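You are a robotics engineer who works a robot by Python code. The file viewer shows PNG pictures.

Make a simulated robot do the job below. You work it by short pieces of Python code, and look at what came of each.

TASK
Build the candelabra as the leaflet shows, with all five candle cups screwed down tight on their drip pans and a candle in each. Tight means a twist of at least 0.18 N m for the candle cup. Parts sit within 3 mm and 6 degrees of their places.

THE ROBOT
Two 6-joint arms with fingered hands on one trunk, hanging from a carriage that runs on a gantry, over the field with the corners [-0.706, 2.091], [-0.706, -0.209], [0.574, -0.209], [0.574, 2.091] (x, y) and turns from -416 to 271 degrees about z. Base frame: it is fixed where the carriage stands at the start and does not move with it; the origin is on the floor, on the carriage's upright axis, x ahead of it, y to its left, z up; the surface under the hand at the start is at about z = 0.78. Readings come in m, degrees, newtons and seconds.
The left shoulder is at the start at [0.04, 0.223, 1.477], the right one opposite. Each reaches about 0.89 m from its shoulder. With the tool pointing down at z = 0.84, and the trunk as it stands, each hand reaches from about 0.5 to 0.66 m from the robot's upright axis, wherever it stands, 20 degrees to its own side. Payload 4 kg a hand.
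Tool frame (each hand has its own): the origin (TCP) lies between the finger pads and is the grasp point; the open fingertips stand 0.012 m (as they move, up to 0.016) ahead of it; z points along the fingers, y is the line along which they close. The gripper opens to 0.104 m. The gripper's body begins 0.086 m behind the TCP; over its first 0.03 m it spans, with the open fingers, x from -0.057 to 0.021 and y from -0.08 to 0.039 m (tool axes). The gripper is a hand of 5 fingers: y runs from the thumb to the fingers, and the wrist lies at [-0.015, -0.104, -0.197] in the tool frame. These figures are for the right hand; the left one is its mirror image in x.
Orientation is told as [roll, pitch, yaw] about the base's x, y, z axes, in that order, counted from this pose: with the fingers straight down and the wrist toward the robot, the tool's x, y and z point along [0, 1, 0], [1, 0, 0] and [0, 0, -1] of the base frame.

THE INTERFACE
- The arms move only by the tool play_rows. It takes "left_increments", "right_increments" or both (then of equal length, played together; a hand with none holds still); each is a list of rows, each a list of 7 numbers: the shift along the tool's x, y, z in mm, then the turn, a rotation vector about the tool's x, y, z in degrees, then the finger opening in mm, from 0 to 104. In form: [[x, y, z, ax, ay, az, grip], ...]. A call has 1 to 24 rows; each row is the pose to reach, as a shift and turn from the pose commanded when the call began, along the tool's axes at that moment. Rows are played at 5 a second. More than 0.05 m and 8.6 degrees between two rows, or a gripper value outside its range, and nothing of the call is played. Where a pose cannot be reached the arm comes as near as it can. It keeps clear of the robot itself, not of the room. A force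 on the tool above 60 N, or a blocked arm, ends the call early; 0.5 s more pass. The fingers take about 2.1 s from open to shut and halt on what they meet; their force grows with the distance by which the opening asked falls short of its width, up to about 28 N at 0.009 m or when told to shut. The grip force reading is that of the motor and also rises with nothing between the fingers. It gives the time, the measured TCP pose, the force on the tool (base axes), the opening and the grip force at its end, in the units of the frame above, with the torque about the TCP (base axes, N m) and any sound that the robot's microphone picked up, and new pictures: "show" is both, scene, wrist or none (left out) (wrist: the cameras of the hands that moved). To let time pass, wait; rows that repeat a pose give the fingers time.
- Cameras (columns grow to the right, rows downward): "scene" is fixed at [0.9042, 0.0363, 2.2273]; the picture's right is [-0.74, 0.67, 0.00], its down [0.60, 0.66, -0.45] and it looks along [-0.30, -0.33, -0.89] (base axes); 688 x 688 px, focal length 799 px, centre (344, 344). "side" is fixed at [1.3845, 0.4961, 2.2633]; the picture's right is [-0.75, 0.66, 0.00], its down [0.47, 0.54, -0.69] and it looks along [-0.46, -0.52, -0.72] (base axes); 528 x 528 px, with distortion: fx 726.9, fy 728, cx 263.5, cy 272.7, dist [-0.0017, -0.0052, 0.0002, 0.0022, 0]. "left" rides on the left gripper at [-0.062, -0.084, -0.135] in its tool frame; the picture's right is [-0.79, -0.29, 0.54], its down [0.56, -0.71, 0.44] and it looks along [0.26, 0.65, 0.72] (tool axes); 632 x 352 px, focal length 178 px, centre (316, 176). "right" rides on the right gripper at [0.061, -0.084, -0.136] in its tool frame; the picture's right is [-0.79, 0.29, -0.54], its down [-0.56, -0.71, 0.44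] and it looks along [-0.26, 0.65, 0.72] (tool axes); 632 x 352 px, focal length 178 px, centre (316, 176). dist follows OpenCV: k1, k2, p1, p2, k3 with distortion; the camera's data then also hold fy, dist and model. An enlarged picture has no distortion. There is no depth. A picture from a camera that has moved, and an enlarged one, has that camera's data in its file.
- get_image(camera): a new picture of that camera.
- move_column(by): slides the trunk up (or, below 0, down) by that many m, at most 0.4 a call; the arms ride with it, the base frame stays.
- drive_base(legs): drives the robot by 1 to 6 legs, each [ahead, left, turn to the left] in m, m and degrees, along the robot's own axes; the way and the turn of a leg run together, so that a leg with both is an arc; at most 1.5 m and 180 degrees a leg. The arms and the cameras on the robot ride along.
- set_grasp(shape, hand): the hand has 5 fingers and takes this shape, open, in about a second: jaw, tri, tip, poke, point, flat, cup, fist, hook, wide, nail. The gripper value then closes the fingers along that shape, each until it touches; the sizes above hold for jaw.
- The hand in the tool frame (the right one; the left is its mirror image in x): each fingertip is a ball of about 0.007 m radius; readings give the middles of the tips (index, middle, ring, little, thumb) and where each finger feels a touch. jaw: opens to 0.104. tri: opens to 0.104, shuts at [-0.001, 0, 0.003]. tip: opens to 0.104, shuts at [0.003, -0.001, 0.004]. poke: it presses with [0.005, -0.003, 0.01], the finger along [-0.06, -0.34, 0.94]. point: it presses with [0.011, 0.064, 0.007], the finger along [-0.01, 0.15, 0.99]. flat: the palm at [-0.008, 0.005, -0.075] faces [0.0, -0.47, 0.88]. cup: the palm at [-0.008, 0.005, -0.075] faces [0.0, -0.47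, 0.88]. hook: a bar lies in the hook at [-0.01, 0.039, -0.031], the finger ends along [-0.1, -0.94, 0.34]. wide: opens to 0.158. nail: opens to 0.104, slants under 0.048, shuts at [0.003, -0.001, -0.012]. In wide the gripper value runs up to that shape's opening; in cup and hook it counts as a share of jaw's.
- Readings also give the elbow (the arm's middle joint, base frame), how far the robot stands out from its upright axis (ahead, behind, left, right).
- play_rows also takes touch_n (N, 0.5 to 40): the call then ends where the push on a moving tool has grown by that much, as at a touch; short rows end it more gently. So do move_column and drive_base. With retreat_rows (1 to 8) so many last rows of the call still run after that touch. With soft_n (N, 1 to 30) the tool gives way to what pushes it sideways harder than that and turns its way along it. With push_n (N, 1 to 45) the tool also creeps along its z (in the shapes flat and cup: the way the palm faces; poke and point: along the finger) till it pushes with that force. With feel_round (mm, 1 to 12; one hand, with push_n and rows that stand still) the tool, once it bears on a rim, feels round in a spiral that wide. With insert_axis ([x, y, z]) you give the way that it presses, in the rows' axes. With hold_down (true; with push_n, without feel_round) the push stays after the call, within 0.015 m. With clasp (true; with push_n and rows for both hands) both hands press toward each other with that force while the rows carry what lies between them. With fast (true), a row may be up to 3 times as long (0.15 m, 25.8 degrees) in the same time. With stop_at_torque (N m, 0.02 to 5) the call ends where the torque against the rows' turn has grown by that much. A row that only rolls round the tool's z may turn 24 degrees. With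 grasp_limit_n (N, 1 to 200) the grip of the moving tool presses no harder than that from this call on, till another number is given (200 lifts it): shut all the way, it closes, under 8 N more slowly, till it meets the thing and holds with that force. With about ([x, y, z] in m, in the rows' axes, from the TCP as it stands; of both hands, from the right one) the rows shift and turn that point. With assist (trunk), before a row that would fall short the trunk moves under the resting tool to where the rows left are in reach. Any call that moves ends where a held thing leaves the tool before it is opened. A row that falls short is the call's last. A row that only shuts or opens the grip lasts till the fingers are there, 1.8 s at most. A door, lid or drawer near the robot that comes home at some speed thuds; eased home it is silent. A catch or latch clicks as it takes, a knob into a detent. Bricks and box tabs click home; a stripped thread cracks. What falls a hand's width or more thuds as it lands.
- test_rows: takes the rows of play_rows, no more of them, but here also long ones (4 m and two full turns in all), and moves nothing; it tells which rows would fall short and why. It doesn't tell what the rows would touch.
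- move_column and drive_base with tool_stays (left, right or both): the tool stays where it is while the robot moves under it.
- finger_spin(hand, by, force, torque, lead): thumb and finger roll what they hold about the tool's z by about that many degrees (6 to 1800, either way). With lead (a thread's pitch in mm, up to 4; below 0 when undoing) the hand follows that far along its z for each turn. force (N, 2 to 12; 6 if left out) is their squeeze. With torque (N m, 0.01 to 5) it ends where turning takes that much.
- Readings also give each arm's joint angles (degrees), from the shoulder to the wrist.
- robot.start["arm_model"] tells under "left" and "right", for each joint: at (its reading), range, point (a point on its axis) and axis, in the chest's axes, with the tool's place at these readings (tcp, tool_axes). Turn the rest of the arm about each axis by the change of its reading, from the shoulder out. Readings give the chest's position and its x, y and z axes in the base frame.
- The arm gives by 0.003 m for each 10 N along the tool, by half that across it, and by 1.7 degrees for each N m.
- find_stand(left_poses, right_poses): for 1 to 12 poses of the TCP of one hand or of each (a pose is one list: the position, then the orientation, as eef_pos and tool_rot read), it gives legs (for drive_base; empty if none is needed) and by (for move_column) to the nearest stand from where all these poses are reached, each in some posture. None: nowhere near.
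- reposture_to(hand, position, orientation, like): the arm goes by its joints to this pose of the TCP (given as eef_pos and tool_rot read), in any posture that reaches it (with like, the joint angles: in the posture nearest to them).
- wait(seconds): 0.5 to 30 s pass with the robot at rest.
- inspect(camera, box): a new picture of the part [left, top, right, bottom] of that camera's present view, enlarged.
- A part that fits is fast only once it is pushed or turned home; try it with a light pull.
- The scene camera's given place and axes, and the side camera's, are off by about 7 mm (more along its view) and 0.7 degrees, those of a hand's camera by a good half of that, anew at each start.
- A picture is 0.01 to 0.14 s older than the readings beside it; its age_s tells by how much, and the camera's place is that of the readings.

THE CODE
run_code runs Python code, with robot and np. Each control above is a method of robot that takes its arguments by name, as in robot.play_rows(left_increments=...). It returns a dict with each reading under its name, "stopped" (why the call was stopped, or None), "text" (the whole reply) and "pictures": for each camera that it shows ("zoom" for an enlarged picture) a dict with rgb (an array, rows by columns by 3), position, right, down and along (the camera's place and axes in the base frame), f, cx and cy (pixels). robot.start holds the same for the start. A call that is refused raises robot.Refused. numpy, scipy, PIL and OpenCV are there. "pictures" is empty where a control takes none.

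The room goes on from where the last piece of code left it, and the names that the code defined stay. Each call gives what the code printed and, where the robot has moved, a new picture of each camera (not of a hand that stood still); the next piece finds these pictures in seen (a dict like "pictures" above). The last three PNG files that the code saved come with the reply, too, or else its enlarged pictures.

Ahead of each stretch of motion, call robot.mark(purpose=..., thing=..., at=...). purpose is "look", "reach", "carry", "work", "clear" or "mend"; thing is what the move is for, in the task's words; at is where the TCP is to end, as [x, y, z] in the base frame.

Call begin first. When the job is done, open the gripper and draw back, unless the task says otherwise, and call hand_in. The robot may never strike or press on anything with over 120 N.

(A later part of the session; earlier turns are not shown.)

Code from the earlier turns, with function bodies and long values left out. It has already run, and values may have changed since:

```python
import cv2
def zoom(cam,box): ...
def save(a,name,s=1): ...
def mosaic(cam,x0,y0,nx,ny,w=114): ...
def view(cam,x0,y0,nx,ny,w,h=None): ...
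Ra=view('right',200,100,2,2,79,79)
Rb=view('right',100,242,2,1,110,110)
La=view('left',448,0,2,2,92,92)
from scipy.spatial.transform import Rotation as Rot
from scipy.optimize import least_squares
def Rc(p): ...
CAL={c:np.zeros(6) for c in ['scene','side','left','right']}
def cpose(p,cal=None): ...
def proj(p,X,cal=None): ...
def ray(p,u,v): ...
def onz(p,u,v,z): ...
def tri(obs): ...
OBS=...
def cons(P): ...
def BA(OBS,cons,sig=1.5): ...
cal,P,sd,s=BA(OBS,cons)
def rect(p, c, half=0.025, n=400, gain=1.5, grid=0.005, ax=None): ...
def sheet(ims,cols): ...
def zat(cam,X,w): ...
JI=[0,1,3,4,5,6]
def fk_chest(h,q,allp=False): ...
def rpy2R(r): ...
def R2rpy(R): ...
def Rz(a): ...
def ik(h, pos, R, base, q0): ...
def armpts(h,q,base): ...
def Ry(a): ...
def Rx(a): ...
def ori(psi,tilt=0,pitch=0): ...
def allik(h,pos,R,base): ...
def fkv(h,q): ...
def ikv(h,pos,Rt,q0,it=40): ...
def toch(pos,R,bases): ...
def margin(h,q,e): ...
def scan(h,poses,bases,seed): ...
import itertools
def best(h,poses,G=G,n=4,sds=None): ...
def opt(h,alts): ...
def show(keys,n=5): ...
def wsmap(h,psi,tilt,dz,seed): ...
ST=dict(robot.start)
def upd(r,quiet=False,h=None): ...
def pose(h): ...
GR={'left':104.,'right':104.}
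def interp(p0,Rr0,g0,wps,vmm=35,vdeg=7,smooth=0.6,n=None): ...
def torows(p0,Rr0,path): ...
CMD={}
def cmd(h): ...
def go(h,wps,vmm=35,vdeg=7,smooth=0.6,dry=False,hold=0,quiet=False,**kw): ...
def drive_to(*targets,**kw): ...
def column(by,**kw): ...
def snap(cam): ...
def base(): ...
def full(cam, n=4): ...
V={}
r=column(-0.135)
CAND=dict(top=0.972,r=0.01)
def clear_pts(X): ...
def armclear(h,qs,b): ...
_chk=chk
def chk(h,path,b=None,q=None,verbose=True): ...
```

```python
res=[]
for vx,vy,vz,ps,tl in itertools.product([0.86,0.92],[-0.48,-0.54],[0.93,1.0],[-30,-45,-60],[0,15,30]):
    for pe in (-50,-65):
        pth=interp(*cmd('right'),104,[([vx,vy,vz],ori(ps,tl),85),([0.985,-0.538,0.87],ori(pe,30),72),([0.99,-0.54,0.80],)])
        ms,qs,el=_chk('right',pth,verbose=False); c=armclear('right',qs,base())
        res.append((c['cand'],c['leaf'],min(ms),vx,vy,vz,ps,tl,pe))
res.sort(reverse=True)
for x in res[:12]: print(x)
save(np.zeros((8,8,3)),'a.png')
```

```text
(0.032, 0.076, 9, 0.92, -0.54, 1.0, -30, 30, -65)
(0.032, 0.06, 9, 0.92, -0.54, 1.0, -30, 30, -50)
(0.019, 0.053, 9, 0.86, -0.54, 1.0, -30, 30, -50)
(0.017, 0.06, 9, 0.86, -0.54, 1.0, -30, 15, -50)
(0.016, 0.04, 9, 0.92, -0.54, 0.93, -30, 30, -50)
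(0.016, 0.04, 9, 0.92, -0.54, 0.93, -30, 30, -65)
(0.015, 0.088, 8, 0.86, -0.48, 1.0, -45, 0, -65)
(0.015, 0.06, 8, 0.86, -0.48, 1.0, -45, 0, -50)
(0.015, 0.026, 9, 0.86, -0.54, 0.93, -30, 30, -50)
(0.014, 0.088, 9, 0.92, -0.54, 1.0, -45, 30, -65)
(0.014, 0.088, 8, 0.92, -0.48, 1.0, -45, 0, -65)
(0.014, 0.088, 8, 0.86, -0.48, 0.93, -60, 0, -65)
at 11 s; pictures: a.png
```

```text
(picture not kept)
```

```python
w=[([0.92,-0.54,1.02],ori(-32,30),88),([0.985,-0.538,0.87],ori(-65,30),74)]
pth=go('right',w,dry=True)
r=go('right',w)
V['r3']=full('right')
print(r['right_fingertips'])
save(V['r3']['rgb'],'a.png',0.75)
```

```text
chk 14 rows; margins [9, 11, 15, 20, 25, 31, 37, 39, 42, 41, 36, 31, 28, 27] q end [ 21.   5.  73.   0. -49.  50.] max step 9.0 elbow [ 0.5926 -0.2925  1.0338] wrist [ 0.8397 -0.4906  1.0334]
 arm clearance {'wall': 0.086, 'shelf': 0.136, 'leaf': 0.087, 'cand': 0.035, 'table': 0.155}
t 13.8 stop: None base [0.5259, 0.0151, -25.5] chest z 1.3419
  right [0.9839, -0.5397, 0.8684] [30.2, 0.0, -64.7] F [0.1, -0.9, 0.0] M [0.01, -0.02, 0.02] gap 0.0731 0.1 q [21.2, 5.3, 0.0, 73.1, 1.1, -48.1, 49.4]
  extra {"right joints allow a turn about the tool's z of": [90.0, -90.0]}
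[[0.0094, 0.0448, 0.0042], [-0.0102, 0.0432, 0.0044], [-0.0258, -0.0065, -0.0556], [-0.0419, -0.0107, -0.0618], [0.0003, -0.0443, 0.003]]
at 14 s; pictures: scene, right, side, a.png
```

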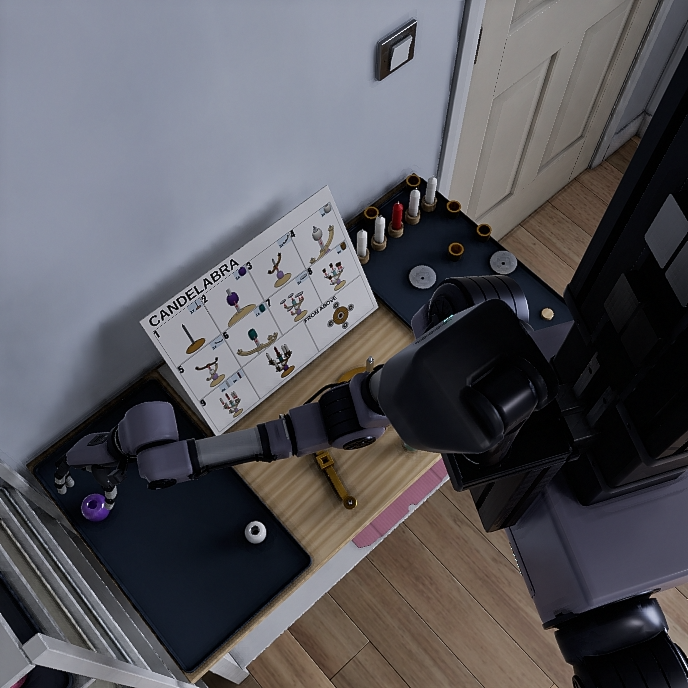

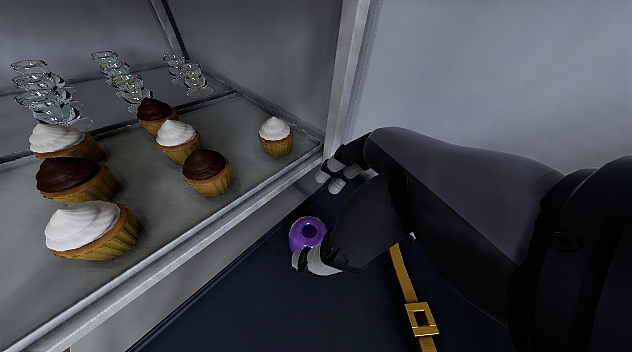

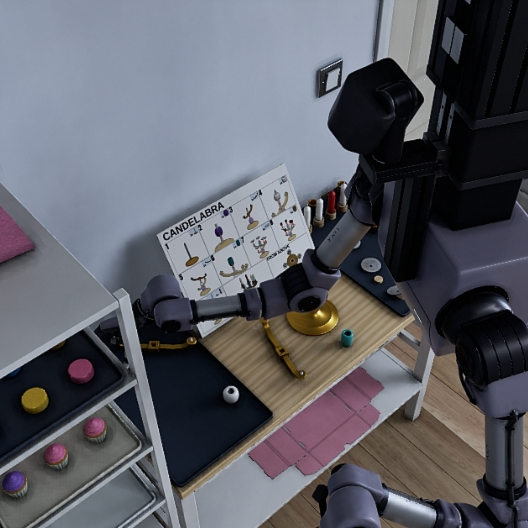

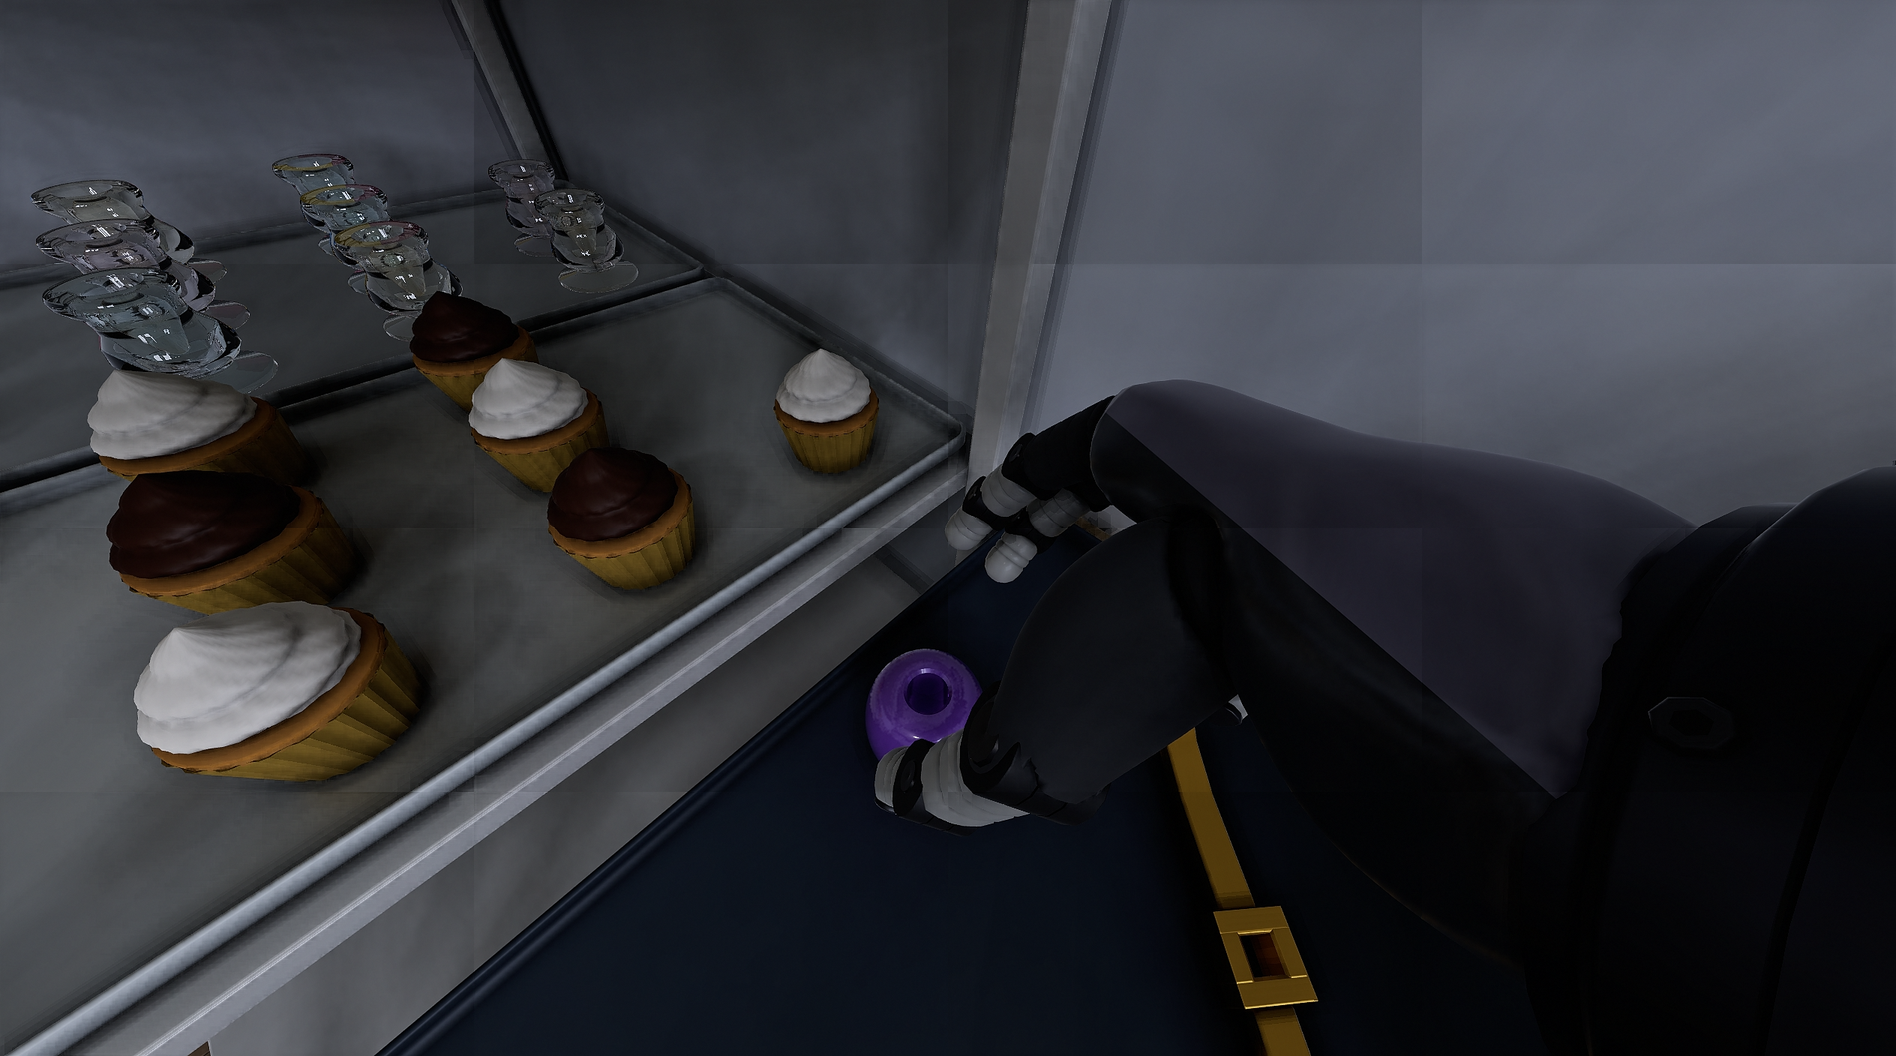

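```python
from scipy.ndimage import map_coordinates, gaussian_filter
from scipy.optimize import minimize
def circ(r,n=72):
    a=np.arange(n)*2*np.pi/n; N=np.c_[np.cos(a),np.sin(a)]; return r*N,N
def sq(s,ang,n=16):
    t=(np.arange(n)+.5)/n*0.8-0.4; Pp=[];N=[]
    for k in range(4):
        a=np.radians(ang+90*k); nn=np.array([np.cos(a),np.sin(a)]); tt=np.array([-nn[1],nn[0]])
        Pp.append(nn*s/2+t[:,None]*s*tt); N.append(np.tile(nn,(n,1)))
    return np.vstack(Pp),np.vstack(N)
def cat(*m): return np.vstack([x[0] for x in m]),np.vstack([x[1] for x in m])
def fit(p,c,model,srch=0.004,sig=0.00025,ax=None,ret=False):
    c=np.array(c,float); Pp,N=model; half=np.abs(Pp).max()+srch+0.003; n=int(2*half/0.0001); n=min(n,700); px=2*half/n
    im=rect(p,c,half,n,grid=0,ax=ax); L=im.astype(float)
    L=np.stack([gaussian_filter(L[...,k],sig/px) for k in range(3)],-1)
    gy,gx=np.gradient(L,axis=(0,1)); gy=-gy
    def sc(d):
        d=np.atleast_2d(d); X=Pp[None]+d[:,None]; co=[(half-X[...,1])/px-.5,(X[...,0]+half)/px-.5]
        g=0;gt=0
        for k in range(3):
            a=map_coordinates(gx[...,k],co,order=1);b=map_coordinates(gy[...,k],co,order=1)
            g=g+(a*N[:,0]+b*N[:,1])**2; gt=gt+(-a*N[:,1]+b*N[:,0])**2
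        return np.sqrt(np.maximum(np.sqrt(g)-np.sqrt(gt),0)+0.3).mean(1)
    s=np.arange(-srch,srch+1e-9,0.0002); D=np.array(list(itertools.product(s,s))); d=D[np.argmax(sc(D))]
    s=np.arange(-0.0003,0.00031,0.00003); D=d+np.array(list(itertools.product(s,s))); S_=sc(D); d=D[np.argmax(S_)]
    a,b=ax if ax is not None else (np.array([1.,0,0]),np.array([0,1.,0]))
    X=c+d[0]*a+d[1]*b
    vis=cv2.resize(im,(300,300),interpolation=cv2.INTER_AREA if n>300 else cv2.INTER_CUBIC)
    for q in (Pp+d)[::2]: cv2.circle(vis,(int((q[0]+half)/half*150),int((half-q[1])/half*150)),1,(0,255,0),-1)
    return X,vis,S_.max()
angA=np.degrees(np.arctan2(*(P['A2']-P['A1'])[1::-1])); angB=np.degrees(np.arctan2(*(P['B1']-P['B2'])[1::-1])); print(angA,angB)
MOD={'A1':circ(.012),'A2':circ(.012),'B1':circ(.012),'B2':circ(.012),'Ahub':cat(sq(.0245,angA),sq(.0118,angA)),'Bhub':cat(sq(.0245,angB),sq(.0118,angB)),
'white':circ(.0078),'purple':circ(.0080),'teal':circ(.0078),'k1':circ(.012),'k2':circ(.012),'k3':circ(.012),'c1':cat(circ(.016),circ(.0122)),'c2':cat(circ(.016),circ(.0122)),'boss':circ(.016),
'p1':circ(.0035),'p2':circ(.0035),'p3':circ(.0035),'p4':circ(.0035),'p5':circ(.0035)}
def inview(p,X,m=10):
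    u,v=proj(p,X); pos,R=cpose(p); return m<u<p['rgb'].shape[1]-m and m<v<p['rgb'].shape[0]-m and (X-pos)@R[:,2]>0
ims=[];NEW={}
for vn,names in dict(r1=['A1','A2','Ahub','B1','B2','Bhub','white','purple'],r2=['A1','Ahub','B1','B2','Bhub','white','purple'],r3=['Bhub','purple']).items():
    for n in names:
        X,vis,s=fit(V[vn],P[n],MOD[n],0.006); cv2.putText(vis,vn+' '+n,(3,15),0,.5,(255,255,0)); ims.append(vis); NEW[vn,n]=proj(V[vn],X); print(vn,n,(X-P[n])*1000,round(s,2))
save(sheet(ims,6),'a.png')
for vn in V:
    p,R=V[vn]['tcp']; print(vn,R.T@(V[vn]['position']-p),np.degrees(Rot.from_matrix(R.T@Rc(V[vn])).as_rotvec()))
```

```text
76.1617506363003 -43.176759545956486
r1 A1 [-1.8   1.74  0.  ] 3.55
r1 A2 [-0.97  1.94  0.  ] 3.9
r1 Ahub [-1.97  1.23  0.  ] 3.71
r1 B1 [-0.57 -0.29  0.  ] 3.35
r1 B2 [-1.03  1.06  0.  ] 3.91
r1 Bhub [-0.74  0.63  0.  ] 3.76
r1 white [-1.17  0.83  0.  ] 4.61
r1 purple [-0.31  0.37  0.  ] 3.06
r2 A1 [-2.63  2.26  0.  ] 3.38
r2 Ahub [-2.37  1.83  0.  ] 3.33
r2 B1 [-0.77  0.11  0.  ] 3.32
r2 B2 [-1.05  1.26  0.  ] 3.69
r2 Bhub [-1.86  0.63  0.  ] 3.8
r2 white [-2.03  1.6   0.  ] 5.11
r2 purple [-0.2   1.08  0.  ] 3.33
r3 Bhub [-4.23  5.51  0.  ] 3.84
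r3 purple [-4.14  5.34  0.  ] 3.11
r1 [ 0.0613 -0.0844 -0.1341] [-35.1101  47.6198 140.8296]
r2 [ 0.0607 -0.0854 -0.1353] [-35.1089  47.5248 140.8194]
r3 [ 0.0608 -0.0847 -0.1343] [-35.0125  47.5412 140.7915]
at 14 s; pictures: a.png
```

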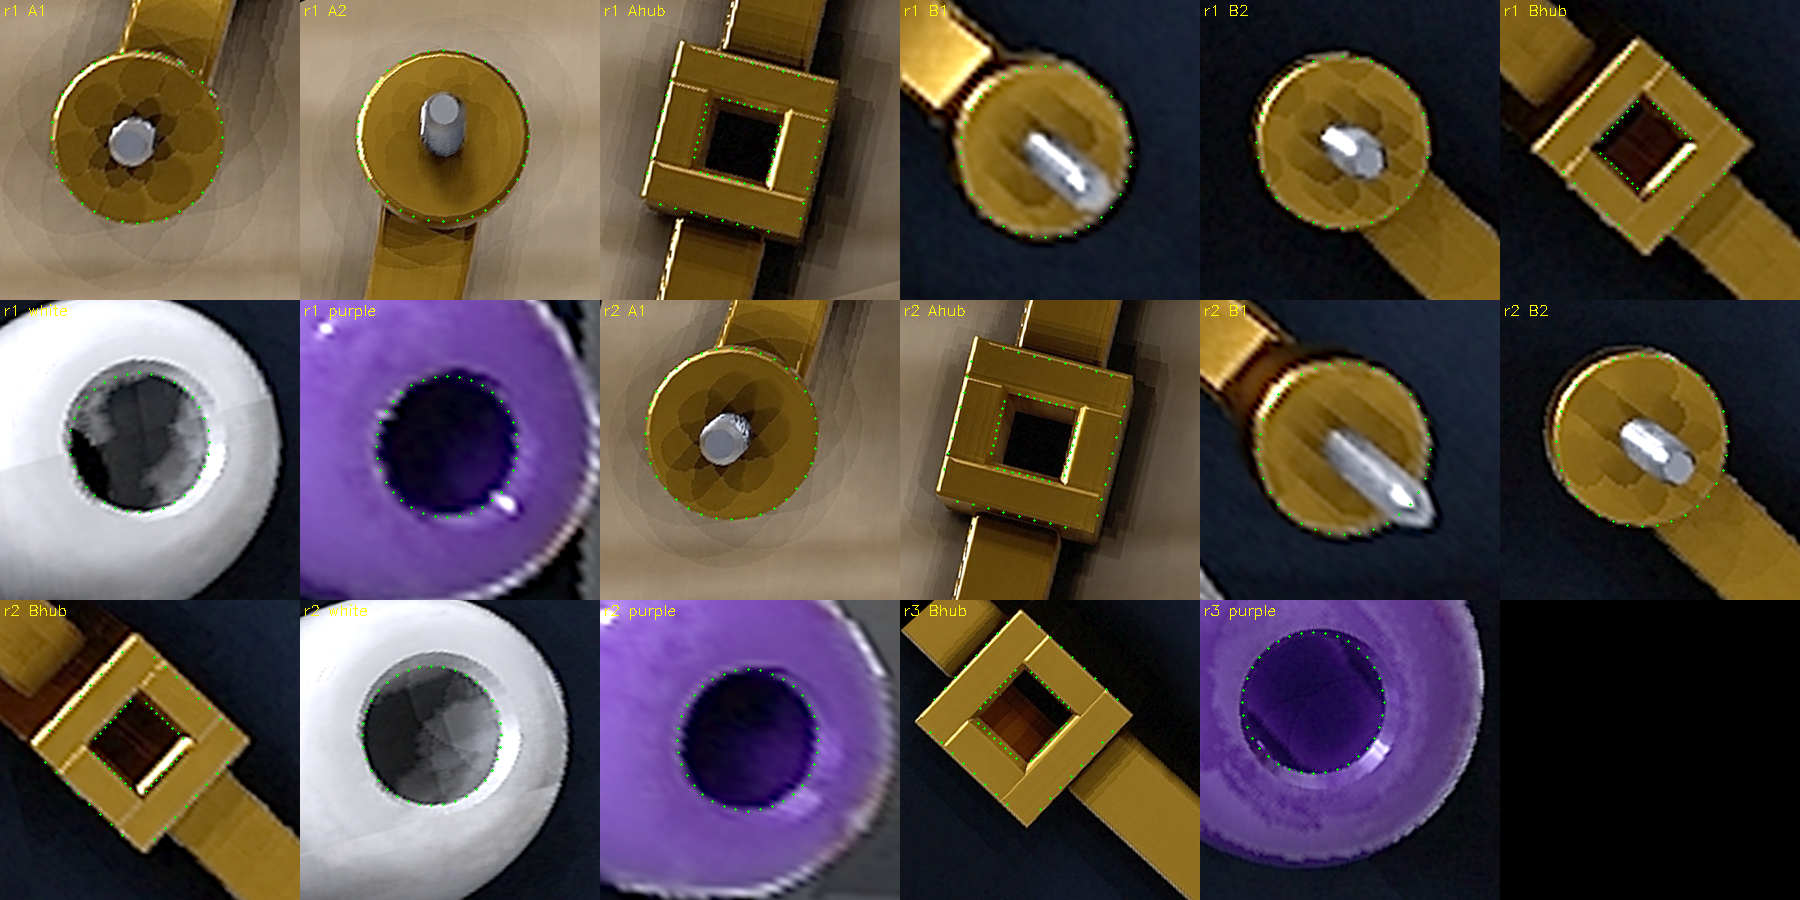

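```python
# refit the old picks
for n in OBS:
    if n in MOD:
        o=[]
        for p,u,v in OBS[n]:
            X0=onz(p,u,v,P[n][2]); 
            if p is La and n=='Ahub': o.append((p,u,v)); continue
            X,vis,s=fit(p,X0,MOD[n],0.0012); uv=proj(p,X); o.append((p,uv[0],uv[1]))
        OBS[n]=o
for (vn,n),uv in NEW.items(): OBS[n].append((V[vn],uv[0],uv[1]))
Ra['vid']=Rb['vid']='r0'; La['vid']='l0'
for vn in V: V[vn]['vid']=vn
ADJ={}
def cpose(p,cal=None,adj=None):
    c=(cal or CAL)[p['cam']]
    if '_R' not in p: p['_R']=Rc(p)
    R0_=p['_R']; pos=p['position']+R0_@c[:3]; R=R0_@cv2.Rodrigues(np.array(c[3:]))[0]
    a=(ADJ if adj is None else adj).get(p.get('vid'))
    if a is not None: pos=pos+a[:3]; R=cv2.Rodrigues(np.array(a[3:]))[0]@R
    return pos,R
def proj(p,X,cal=None,adj=None):
    pos,R=cpose(p,cal,adj); Y=(np.asarray(X,float)-pos)@R
    return np.stack([p['cx']+p['f']*Y[...,0]/Y[...,2],p['cy']+p['f']*Y[...,1]/Y[...,2]],-1)
def BA(OBS,cons,sig=0.8,sp=0.0005,sr=0.05):
    names=list(OBS); cams=['scene','side','left','right']
    vids=sorted({p['vid'] for n in names for p,_,_ in OBS[n] if 'vid' in p}); nv=len(vids); o=24+6*nv
    x0=np.concatenate([CAL[c] for c in cams]+[ADJ.get(v,np.zeros(6)) for v in vids]+[P[n] if n in P else tri(OBS[n])[0] for n in names])
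    def un(x):
        return {c:x[6*i:6*i+6] for i,c in enumerate(cams)},{v:x[24+6*i:30+6*i] for i,v in enumerate(vids)},{n:x[o+3*i:o+3+3*i] for i,n in enumerate(names)}
    def f(x):
        cal,adj,Pn=un(x); r=[]; pc={}
        for c in cams:
            k=1 if c in('scene','side') else 0.55
            r+=list(cal[c][:3]/(np.array([.005,.005,.01])*k))+list(cal[c][3:]/(np.radians(0.5)*k))
        for v in vids: r+=list(adj[v][:3]/sp)+list(adj[v][3:]/np.radians(sr))
        for n in names:
            for p,u,v in OBS[n]:
                if id(p) not in pc: pc[id(p)]=cpose(p,cal,adj)
                pos,R=pc[id(p)]; Y=(Pn[n]-pos)@R; sg=np.hypot(sig,0.00015*p['f']/Y[2])
                r+=[(p['cx']+p['f']*Y[0]/Y[2]-u)/sg,(p['cy']+p['f']*Y[1]/Y[2]-v)/sg]
        return np.array(r+cons(Pn))
    s=least_squares(f,x0,x_scale=1e-3,loss='soft_l1',f_scale=2)
    cal,adj,Pn=un(s.x); sd=un(np.sqrt(np.diag(np.linalg.inv(s.jac.T@s.jac))))
    CAL.update(cal); ADJ.update(adj); P.update(Pn)
    return sd,s
def report(sd,s,names=None,views=True):
    for c in CAL: print(c,CAL[c][:3]*1000,np.degrees(CAL[c][3:]),'sd',sd[0][c][:3]*1000)
    if views:
        for v in sd[1]: print(v,(ADJ[v][:3]*1000).round(2),np.degrees(ADJ[v][3:]).round(3))
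    for n in names or OBS: print(n,P[n],(sd[2][n]*1000).round(1),[np.round(np.linalg.norm(proj(p,P[n])-[u,v]),1).item() for p,u,v in OBS[n]])
    print('cost',s.cost,len(s.fun)-len(s.x))
sd,s=BA(OBS,cons); report(sd,s); save(np.zeros((8,8,3)),'a.png')
```

```text
scene [-0.6037  2.7325  1.6722] [-0.4438 -0.0166  0.0421] sd [2.65   2.8702 2.7044]
side [2.3671 2.4781 6.6136] [-0.4829 -0.5349  0.5079] sd [3.3392 3.6257 3.3918]
left [-3.1418 -0.5787  0.9963] [ 0.3954 -0.0539  0.1389] sd [1.9561 1.811  2.6835]
right [-3.3213 -1.0514  1.3218] [ 0.2466 -0.2436 -0.1238] sd [1.3415 1.207  2.3897]
l0 [0.04 0.06 0.05] [ 0.001 -0.008 -0.008]
r0 [-0.14  0.05  0.33] [ 0.021 -0.025 -0.031]
r1 [-0.25  0.06 -0.51] [0.007 0.03  0.026]
r2 [ 0.34 -0.21 -0.13] [-0.004 -0.006  0.007]
r3 [ 0.   -0.    0.27] [-0.006  0.006  0.008]
stem [ 0.4782 -0.3693  0.96  ] [1.5 1.2 2.3] [0.4, 1.2, 0.8]
boss [ 0.4781 -0.3694  0.8064] [1.5 1.3 2.5] [0.1, 0.3, 0.6]
A1 [ 0.6002 -0.4243  0.8137] [1.5 1.3 2.5] [0.4, 0.1, 0.2, 0.2, 0.6]
A2 [ 0.6474 -0.2339  0.8137] [1.7 1.4 2.4] [0.1, 0.4, 0.5, 0.3, 0.7]
Ahub [ 0.6239 -0.3293  0.7933] [1.6 1.3 2.5] [0.6, 0.6, 0.7, 0.3, 1.1, 0.4]
B1 [ 0.9282 -0.6245  0.8179] [1.5 1.3 2.5] [0.4, 0.1, 0.2, 0.2]
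B2 [ 0.7853 -0.4901  0.818 ] [1.5 1.2 2.5] [0.2, 0.0, 0.2, 0.3]
Bhub [ 0.8565 -0.5573  0.7976] [1.5 1.2 2.5] [0.6, 0.6, 0.7, 0.7, 0.6]
teal [ 0.4785 -0.2447  0.8207] [1.7 1.4 2.4] [0.1, 0.2, 0.2]
white [ 0.8055 -0.3101  0.8127] [1.7 1.4 2.4] [0.3, 0.2, 0.0, 0.4, 0.5, 0.3]
purple [ 0.9908 -0.5352  0.8261] [1.7 1.4 2.5] [0.4, 1.2, 0.5, 0.5, 0.6]
p1 [ 0.2094 -0.491   0.7847] [1.9 1.7 3.3] [0.3, 0.3]
p2 [ 0.0579 -0.402   0.7854] [2.2 1.9 3.4] [0.1, 0.1]
p3 [ 0.2333 -0.3888  0.7846] [1.6 1.5 2.8] [0.3, 0.5, 0.2]
p4 [ 0.1689 -0.2588  0.7926] [2.1 1.8 3.1] [0.1, 0.1]
p5 [ 0.2548 -0.2707  0.7911] [1.7 1.6 2.7] [0.2, 1.0, 0.8]
k1 [ 0.1692 -0.3388  0.7893] [1.8 1.6 2.8] [0.2, 0.2]
k2 [ 0.081  -0.2587  0.7893] [2.  1.8 2.8] [0.3, 0.4]
k3 [ 0.2573 -0.3387  0.7893] [1.7 1.5 2.7] [0.3, 0.4, 0.3]
c1 [ 0.044  -0.477   0.8147] [2.1 1.8 3.3] [0.0, 0.1]
c2 [ 0.1224 -0.4832  0.8147] [1.9 1.7 3.3] [0.1, 0.1]
cand1 [ 0.2694 -0.6136  0.8906] [1.7 1.7 3.2] [0.0, 0.0]
leafR [ 0.3238 -0.5034  0.7816] [1.5 1.4 2.7] [0.9, 0.1, 1.4]
leafL [ 0.7444 -0.5028  0.7817] [1.5 1.3 2.7] [0.2, 0.3]
cost 20.242271173671682 98
at 14 s; pictures: a.png
```

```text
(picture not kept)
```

```python
def xl(psi): return Rz(psi)@np.array([0,1.,0])
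def yl(psi): return Rz(psi)@np.array([1.,0,0])
def grip(h,g,n=1,**kw):
    r=robot.play_rows(**{h+'_increments':[[0,0,0,0,0,0,float(g)]]*n},**kw); GR[h]=g
    if r['stopped'] or 'push_n' in kw: CMD.pop(h,None)
    upd(r,h=h); print('  tips',r[h+'_fingertips']); return r
tg=np.array([0.9908,-0.5352,0.8085])-0.0015*xl(-65)
off=cmd('right')[0]-pose('right')[0]; print(off)
robot.mark(purpose='reach',thing='purple bead',at=tg.tolist())
r=go('right',[(tg+off*0.7+[0,0,0.03],None,68),(tg+off*0.7,None,64)],vmm=18)
V['r4']=full('right'); V['r4']['vid']='r4'
Z0=zat('scene',tg,60)
X,vis,s=fit(V['r4'],P['purple'],MOD['purple']); print(X)
save(V['r4']['rgb'][400:1100,900:1700],'a.png'); save(Z0['rgb'],'b.png'); save(vis,'c.png')
```

```text
[0.0011 0.0017 0.0016]
t 15.4 stop: None base [0.5259, 0.0151, -25.5] chest z 1.3419
  right [0.9879, -0.5354, 0.8096] [30.2, 0.0, -65.2] F [-0.4, 0.2, -0.6] M [0.03, 0.03, 0.0] gap 0.0646 0.0 q [23.1, 3.9, 0.0, 59.1, -1.3, -36.1, 50.8]
  extra {"right joints allow a turn about the tool's z of": [70.0, -70.0]}
[ 0.9895 -0.5354  0.8261]
at 15 s; pictures: scene, right, side, a.png, b.png, c.png
```

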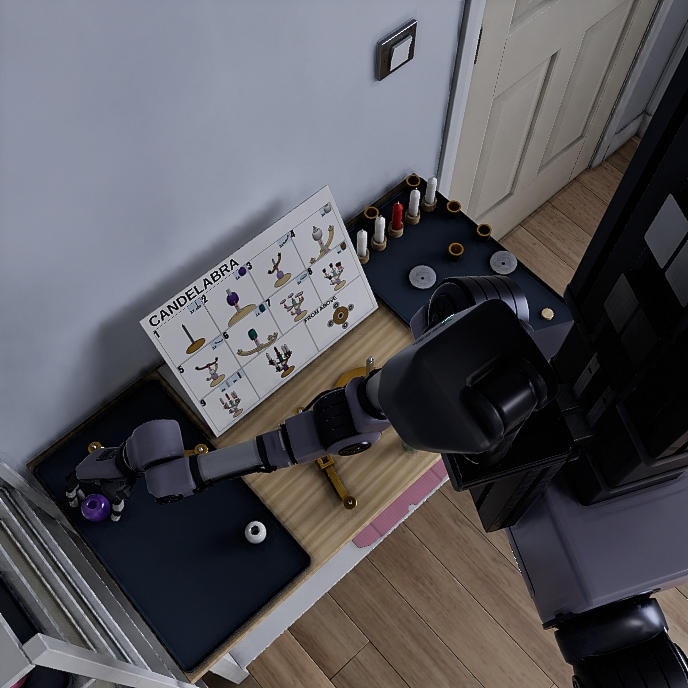

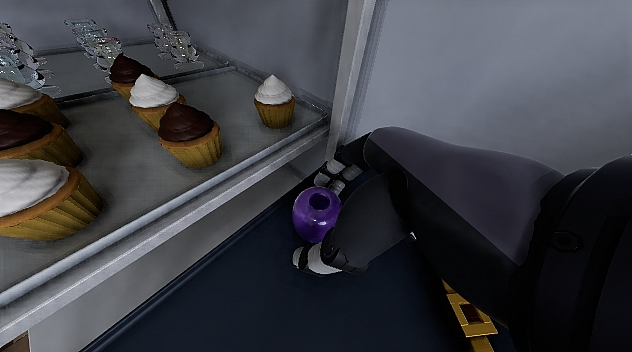

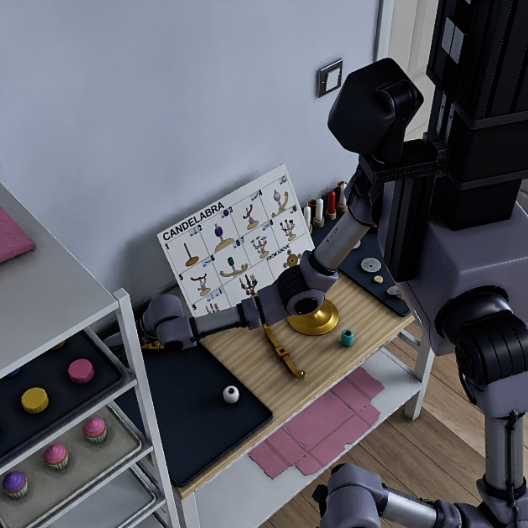

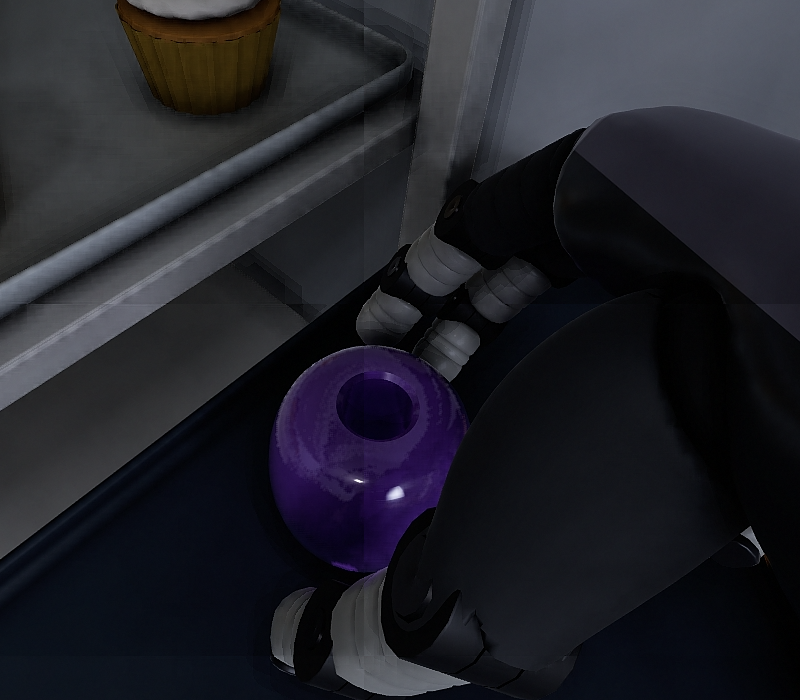

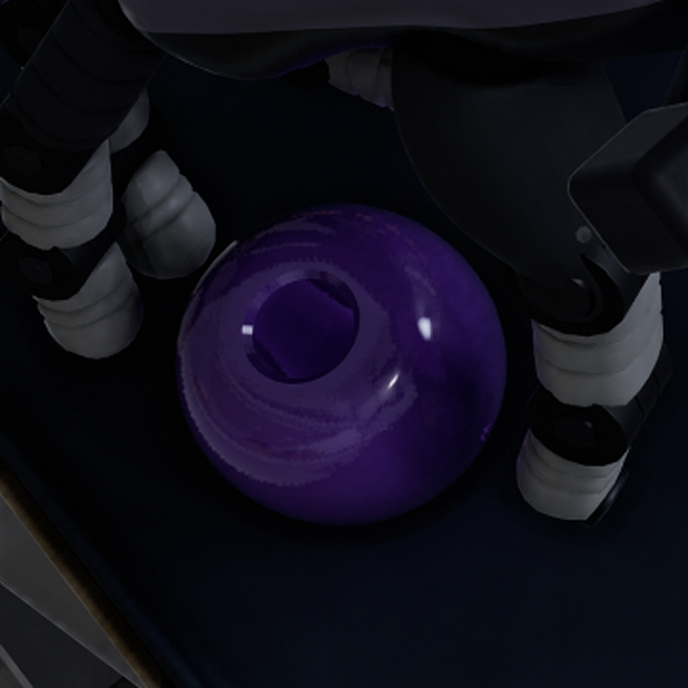

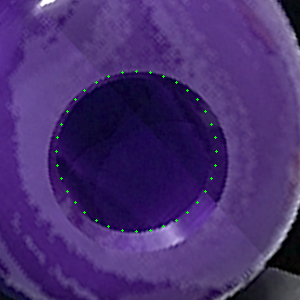

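```python
r=grip('right',30,grasp_limit_n=10)
Z1=zat('scene',tg,60); W1=zat('right',tg,105)
X,vis,s=fit(W1,P['purple'],MOD['purple']); print(X)
for z in (Z0,Z1): print(fit(z,P['purple'],MOD['purple'])[0])
save(W1['rgb'],'a.png',1.5); save(np.hstack([Z0['rgb'],Z1['rgb']]),'b.png')
print(r['text'])
```

```text
t 16.9 stop: None base [0.5259, 0.0151, -25.5] chest z 1.3419
  right [0.9889, -0.5354, 0.8085] [30.2, -0.1, -65.2] F [0.8, 0.6, 0.1] M [-0.02, -0.01, -0.01] gap 0.0401 9.8 q [23.2, 3.9, 0.0, 58.8, -1.4, -35.8, 50.8]
  extra {'left_mean force': [0.02, 0.06, 0.09], 'right_mean force': [0.01, -0.29, 0.12], 'right_touch': [[0.0066, 0.022, 0.0027], [-0.0086, 0.0207, 0.0026], None, None, [0.0003, -0.0233, 0.0017]], "right joints allow a turn about the tool's z of": [70.0, -70.0]}
  tips [[0.0075, 0.0274, 0.0043], [-0.0098, 0.0265, 0.0039], [-0.0261, -0.0071, -0.0608], [-0.0418, -0.0104, -0.0661], [0.0003, -0.0292, 0.0029]]
[ 0.9909 -0.534   0.8261]
[ 0.9911 -0.535   0.8261]
[ 0.9907 -0.5344  0.8261]
time_s: 16.9
left_eef_pos: [1.0606, 0.1634, 0.9916]
left_tool_rot: [0.0, 0.0, -15.4]
left_force: [0.6, 0.7, 0.9]
left_mean force: [0.02, 0.06, 0.09]
left_moment: [0.03, 0.01, 0.0]
left_finger_gap: 0.1038
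left_grasp_force: 0.1
left_shape: jaw
left_fingertips: [[-0.0114, 0.0575, 0.0034], [0.0103, 0.0587, 0.0035], [0.0316, 0.0589, -0.0001], [0.0554, 0.0546, -0.0171], [0.0, -0.059, 0.0028]]
left_joint angles: [-6.3, 28.1, 0.0, 132.3, 14.6, -88.0, 26.8]
left_elbow: [0.7239, 0.3521, 1.0363]
right_eef_pos: [0.9889, -0.5354, 0.8085]
right_tool_rot: [30.2, -0.1, -65.2]
right_force: [0.8, 0.6, 0.1]
right_mean force: [0.01, -0.29, 0.12]
right_moment: [-0.02, -0.01, -0.01]
right_finger_gap: 0.0401
right_grasp_force: 9.8
right_shape: tri
right_fingertips: [[0.0075, 0.0274, 0.0043], [-0.0098, 0.0265, 0.0039], [-0.0261, -0.0071, -0.0608], [-0.0418, -0.0104, -0.0661], [0.0003, -0.0292, 0.0029]]
right_touch: [[0.0066, 0.022, 0.0027], [-0.0086, 0.0207, 0.0026], -, -, [0.0003, -0.0233, 0.0017]]
right_joint angles: [23.2, 3.9, 0.0, 58.8, -1.4, -35.8, 50.8]
right_elbow: [0.6081, -0.2904, 1.0404]
right joints allow a turn about the tool's z of: [70.0, -70.0]
trunk travel left (down, up): [-0.595, 0.205]
robot x, y, heading: [0.5259, 0.0151, -25.5]
stands out: [0.696, 0.094, 0.457, 0.391]
chest position: [0.5264, 0.0186, 1.3419]
chest axes: [[0.9031, -0.4294, 0.0001], [0.4294, 0.9031, 0.0], [-0.0001, 0.0, 1.0]]
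at 17 s; pictures: scene, right, side, a.png, b.png
```

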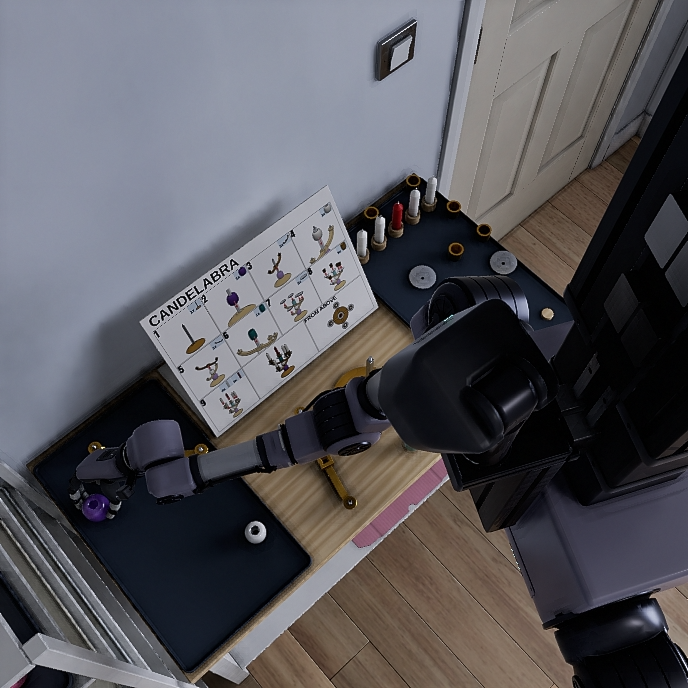

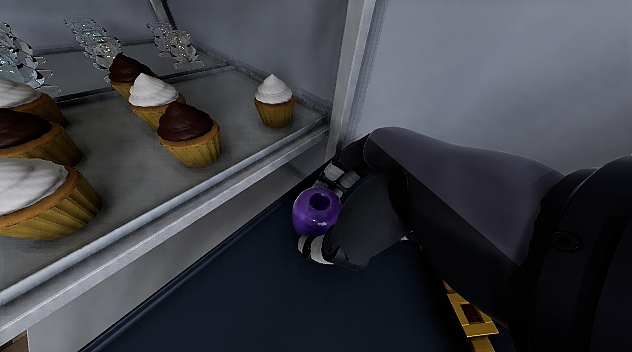

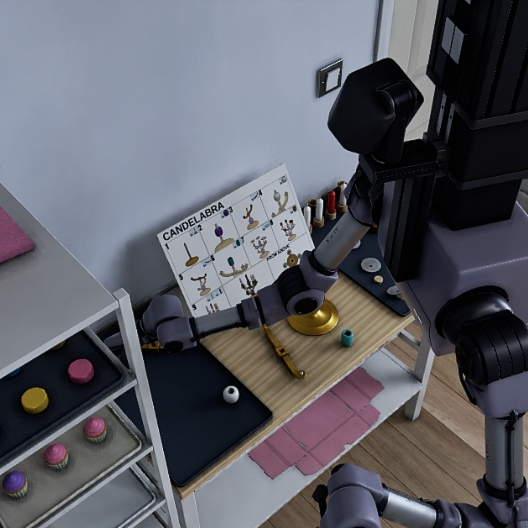

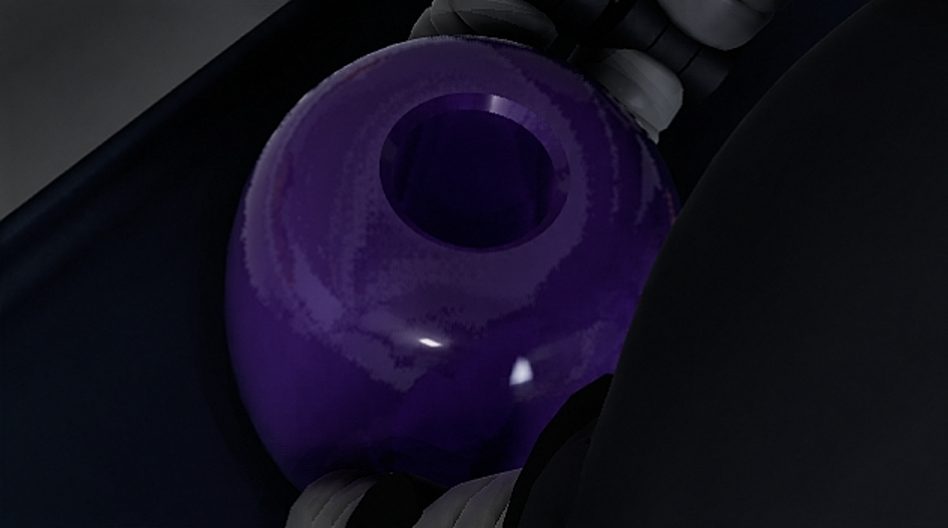

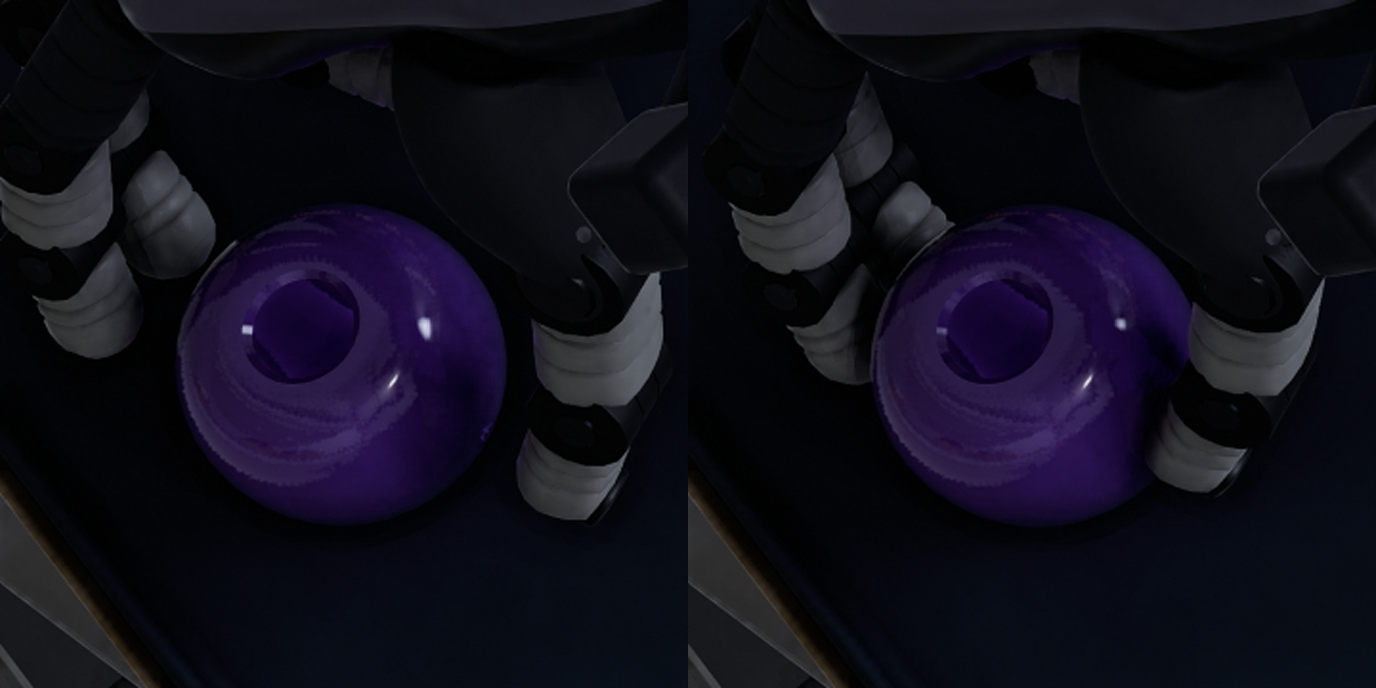

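```python
def handpts(h,gap=50):
    g=gap/2000+0.015; pts=[]
    for x in (-0.058,0.024):
        for y,z in [(g+.02,-.04),(max(g+.015,.05),-.08),(.03,-.12),(-.08,-.1),(-.02,-.17),(-.11,-.14)]: pts.append([x,y,z])
    for x in (-.02,.02):
        for y,z in [(g,.011),(-g,.011),(-g-.025,-.04)]: pts.append([x,y,z])
    pts+=[[.085,-.09,-.14],[.07,-.11,-.17],[.06,-.07,-.125],[0,0,0.025]]
    pts=np.array(pts)
    if h=='left': pts[:,0]*=-1
    return pts
def handclear(h,poses,gap=50):
    X=np.concatenate([p+handpts(h,gap)@R.T for p,R,*_ in poses]); return {k:round(float(v.min()),3) for k,v in clear_pts(X).items()}
def arcs(b0,targets,n=12):
    out=[]; b=np.array(b0,float)
    for t in targets:
        t=np.array(t,float); dth=t[2]-b[2]; d=Rz(b[2]).T[:2,:2]@(t[:2]-b[:2]); a=np.radians(dth)+1e-9
        Vm=lambda a:np.array([[np.sin(a),-(1-np.cos(a))],[1-np.cos(a),np.sin(a)]])
        d=np.linalg.solve(Vm(a)/a,d)
        for s_ in np.linspace(0,1,n)[1:]:
            xy=b[:2]+Rz(b[2])[:2,:2]@(Vm(a*s_)/a@d); out.append([xy[0],xy[1],b[2]+dth*s_,b[3]])
        b=np.array(out[-1])
    return np.array(out)
def simdrive(targets,qs=None,b0=None):
    B=arcs(base() if b0 is None else b0,targets); print(' x range',B[:,0].max().round(3),'y min',B[:,1].min().round(3))
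    for h in ('left','right'):
        q=np.array(ST[h+'_joint angles'],float)[JI] if not qs or h not in qs else qs[h]
        p,R,_,_=fkv(h,np.radians(q)[None]); c={}
        for b in B:
            for k,v in armclear(h,[q],b).items(): c[k]=min(c.get(k,9),v)
        ps=[(Rz(b[2])@p[0]+b[[0,1,3]],Rz(b[2])@R[0]) for b in B]
        print(' ',h,'arm',c,'\n      hand',handclear(h,ps),'end',ps[-1][0],R2rpy(ps[-1][1]).round(1))
def rel(p,R,bfrom,bto=None):
    # pose at stand bto that becomes (p,R) at stand bfrom
    bto=base() if bto is None else np.array(bto,float); bfrom=np.array(list(bfrom[:3])+[bto[3]],float)
    M=Rz(bto[2]-bfrom[2]); return M@(np.array(p)-bfrom[[0,1,3]])+bto[[0,1,3]],M@R
sx,sy=P['stem'][:2]
SR=(0.52,0.29,-62)
pc,Rc_=rel([sx+0.03,sy+0.02,1.04],ori(-90,30),SR); print(pc,R2rpy(Rc_))
w=[(cmd('right')[0]+[0,0,0.05],None,None,22),(pc,Rc_)]
pth=go('right',w,dry=True); print(handclear('right',pth))
qe=_chk('right',pth,verbose=False)[1][-1]
simdrive([SR],{'right':qe})
simdrive([(0.54,0.17,-35),SR],{'right':qe})
save(np.zeros((8,8,3)),'a.png')
```

```text
[ 0.8978 -0.5018  1.04  ] [ 30.       0.     -53.4298]
 chk 10 rows; margins [26, 26, 27, 28, 29, 31, 34, 34, 29, 28] q end [ 14.  19. 116.  20. -82.  47.] max step 9.0 elbow [ 0.5165 -0.3447  1.0322] wrist [ 0.746  -0.4845  1.2034]
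 arm clearance {'wall': 0.154, 'shelf': 0.131, 'leaf': 0.097, 'cand': 0.01, 'table': 0.101}
{'wall': 0.089, 'shelf': 0.032, 'leaf': 0.111, 'cand': 0.315, 'table': 0.004}
 x range 0.52 y min 0.042
  left arm {'wall': 0.815, 'shelf': 0.323, 'leaf': 0.738, 'cand': 0.648, 'table': 0.448} 
      hand {'wall': 0.738, 'shelf': 0.241, 'leaf': 0.659, 'cand': 0.654, 'table': 0.306} end [1.0348 0.088  0.9919] [ -0.    0.  -52.1]
  right arm {'wall': 0.174, 'shelf': 0.265, 'leaf': 0.155, 'cand': 0.013, 'table': 0.182} 
      hand {'wall': 0.118, 'shelf': 0.16, 'leaf': 0.073, 'cand': 0.051, 'table': 0.228} end [ 0.5082 -0.3493  1.04  ] [ 30.  -0. -90.]
 x range 0.54 y min 0.032
  left arm {'wall': 0.816, 'shelf': 0.323, 'leaf': 0.742, 'cand': 0.645, 'table': 0.448} 
      hand {'wall': 0.738, 'shelf': 0.241, 'leaf': 0.659, 'cand': 0.654, 'table': 0.306} end [1.0348 0.088  0.9919] [ -0.    0.  -52.1]
  right arm {'wall': 0.174, 'shelf': 0.234, 'leaf': 0.157, 'cand': 0.013, 'table': 0.182} 
      hand {'wall': 0.121, 'shelf': 0.128, 'leaf': 0.124, 'cand': 0.051, 'table': 0.228} end [ 0.5082 -0.3493  1.04  ] [ 30.  -0. -90.]
at 17 s; pictures: a.png
```

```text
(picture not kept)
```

```python
SR=(0.48,0.32,-62)
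pc,Rc_=rel([sx+0.005,sy+0.005,1.04],ori(-95,30),SR); print(pc,R2rpy(Rc_))
w=[(cmd('right')[0]+[0,0,0.05],None,None,22),(pc,Rc_)]
pth=go('right',w,dry=True); print(handclear('right',pth))
qe=_chk('right',pth,verbose=False)[1][-1]
simdrive([SR],{'right':qe})
chk('right',interp(np.array([sx,sy,1.04]),ori(-95,30),30,[([sx,sy,0.83],)]),list(SR)+[1.342],qe);
save(np.zeros((8,8,3)),'a.png')
```

```text
[ 0.9367 -0.529   1.04  ] [ 30.       0.     -58.4298]
 chk 10 rows; margins [26, 26, 27, 27, 29, 30, 32, 34, 36, 34] q end [ 21.  14. 106.  13. -80.  47.] max step 7.0 elbow [ 0.5651 -0.3386  1.0411] wrist [ 0.7869 -0.4985  1.2034]
 arm clearance {'wall': 0.147, 'shelf': 0.131, 'leaf': 0.097, 'cand': 0.047, 'table': 0.101}
{'wall': 0.089, 'shelf': 0.032, 'leaf': 0.116, 'cand': 0.346, 'table': 0.004}
 x range 0.514 y min 0.044
  left arm {'wall': 0.817, 'shelf': 0.344, 'leaf': 0.739, 'cand': 0.648, 'table': 0.466} 
      hand {'wall': 0.768, 'shelf': 0.275, 'leaf': 0.667, 'cand': 0.651, 'table': 0.33} end [0.9948 0.118  0.9919] [ -0.    0.  -52.1]
  right arm {'wall': 0.156, 'shelf': 0.231, 'leaf': 0.144, 'cand': 0.036, 'table': 0.191} 
      hand {'wall': 0.094, 'shelf': 0.129, 'leaf': 0.054, 'cand': 0.047, 'table': 0.228} end [ 0.4832 -0.3643  1.04  ] [ 30.  -0. -95.]
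 chk 8 rows; margins [36, 37, 36, 35, 34, 33, 33, 32] q end [ 14.  10.  77.  12. -45.  40.] max step 6.0 elbow [0.3027 0.0526 1.0209] wrist [ 0.3761 -0.2555  0.9934]
 arm clearance {'wall': 0.372, 'shelf': 0.573, 'leaf': 0.224, 'cand': 0.055, 'table': 0.115}
at 17 s; pictures: a.png
```

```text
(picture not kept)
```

```python
robot.mark(purpose='carry',thing='purple bead',at=[sx,sy,0.833])
r=go('right',w)
W2=zat('right',pose('right')[0],105)
print(r.get('right_touch'))
assert r['right_finger_gap']>0.035
r=drive_to(SR)
print(r.get('right_touch'))
W3=zat('right',pose('right')[0],105)
Z2=zat('scene',[sx,sy,1.01],100); Z3=zat('side',[sx,sy,1.01],80)
save(np.vstack([W1['rgb'],W3['rgb']]),'a.png'); save(Z2['rgb'],'b.png'); save(Z3['rgb'],'c.png')
```

```text
t 19.3 stop: None base [0.5259, 0.0151, -25.5] chest z 1.3419
  right [0.9352, -0.5293, 1.0394] [30.0, 0.0, -58.3] F [-0.4, -0.1, -1.5] M [0.0, 0.0, -0.02] gap 0.0396 10.2 q [20.9, 14.2, 0.0, 105.9, 13.5, -80.1, 47.2]
  extra {'right_touch': [[0.0063, 0.0222, 0.0025], [-0.0088, 0.0203, 0.0035], None, None, [-0.0003, -0.023, 0.0019]], "right joints allow a turn about the tool's z of": [60.0, -140.0]}
[[0.0063, 0.0222, 0.0025], [-0.0088, 0.0203, 0.0035], None, None, [-0.0003, -0.023, 0.0019]]
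t 21.7 stop: None base [0.4804, 0.3172, -60.8] chest z 1.342
  left [0.9963, 0.1226, 0.9927] [0.0, -0.1, -51.3] F [-0.6, -0.1, 0.1] M [0.01, -0.01, -0.02] gap 0.1038 0.2 q [-6.3, 28.1, 0.0, 132.3, 14.6, -88.0, 26.7]
  right [0.4885, -0.3659, 1.0396] [30.0, 0.1, -94.2] F [-0.5, 0.0, -1.3] M [-0.02, 0.02, -0.03] gap 0.0392 9.8 q [20.9, 14.1, 0.0, 105.7, 13.5, -80.0, 47.1]
  extra {'right_touch': [[0.0059, 0.0216, 0.0033], [-0.0092, 0.0217, 0.0031], None, None, [0.0003, -0.0238, 0.0024]]}
[[0.0059, 0.0216, 0.0033], [-0.0092, 0.0217, 0.0031], None, None, [0.0003, -0.0238, 0.0024]]
at 22 s; pictures: scene, right, left, side, a.png, b.png, c.png
```

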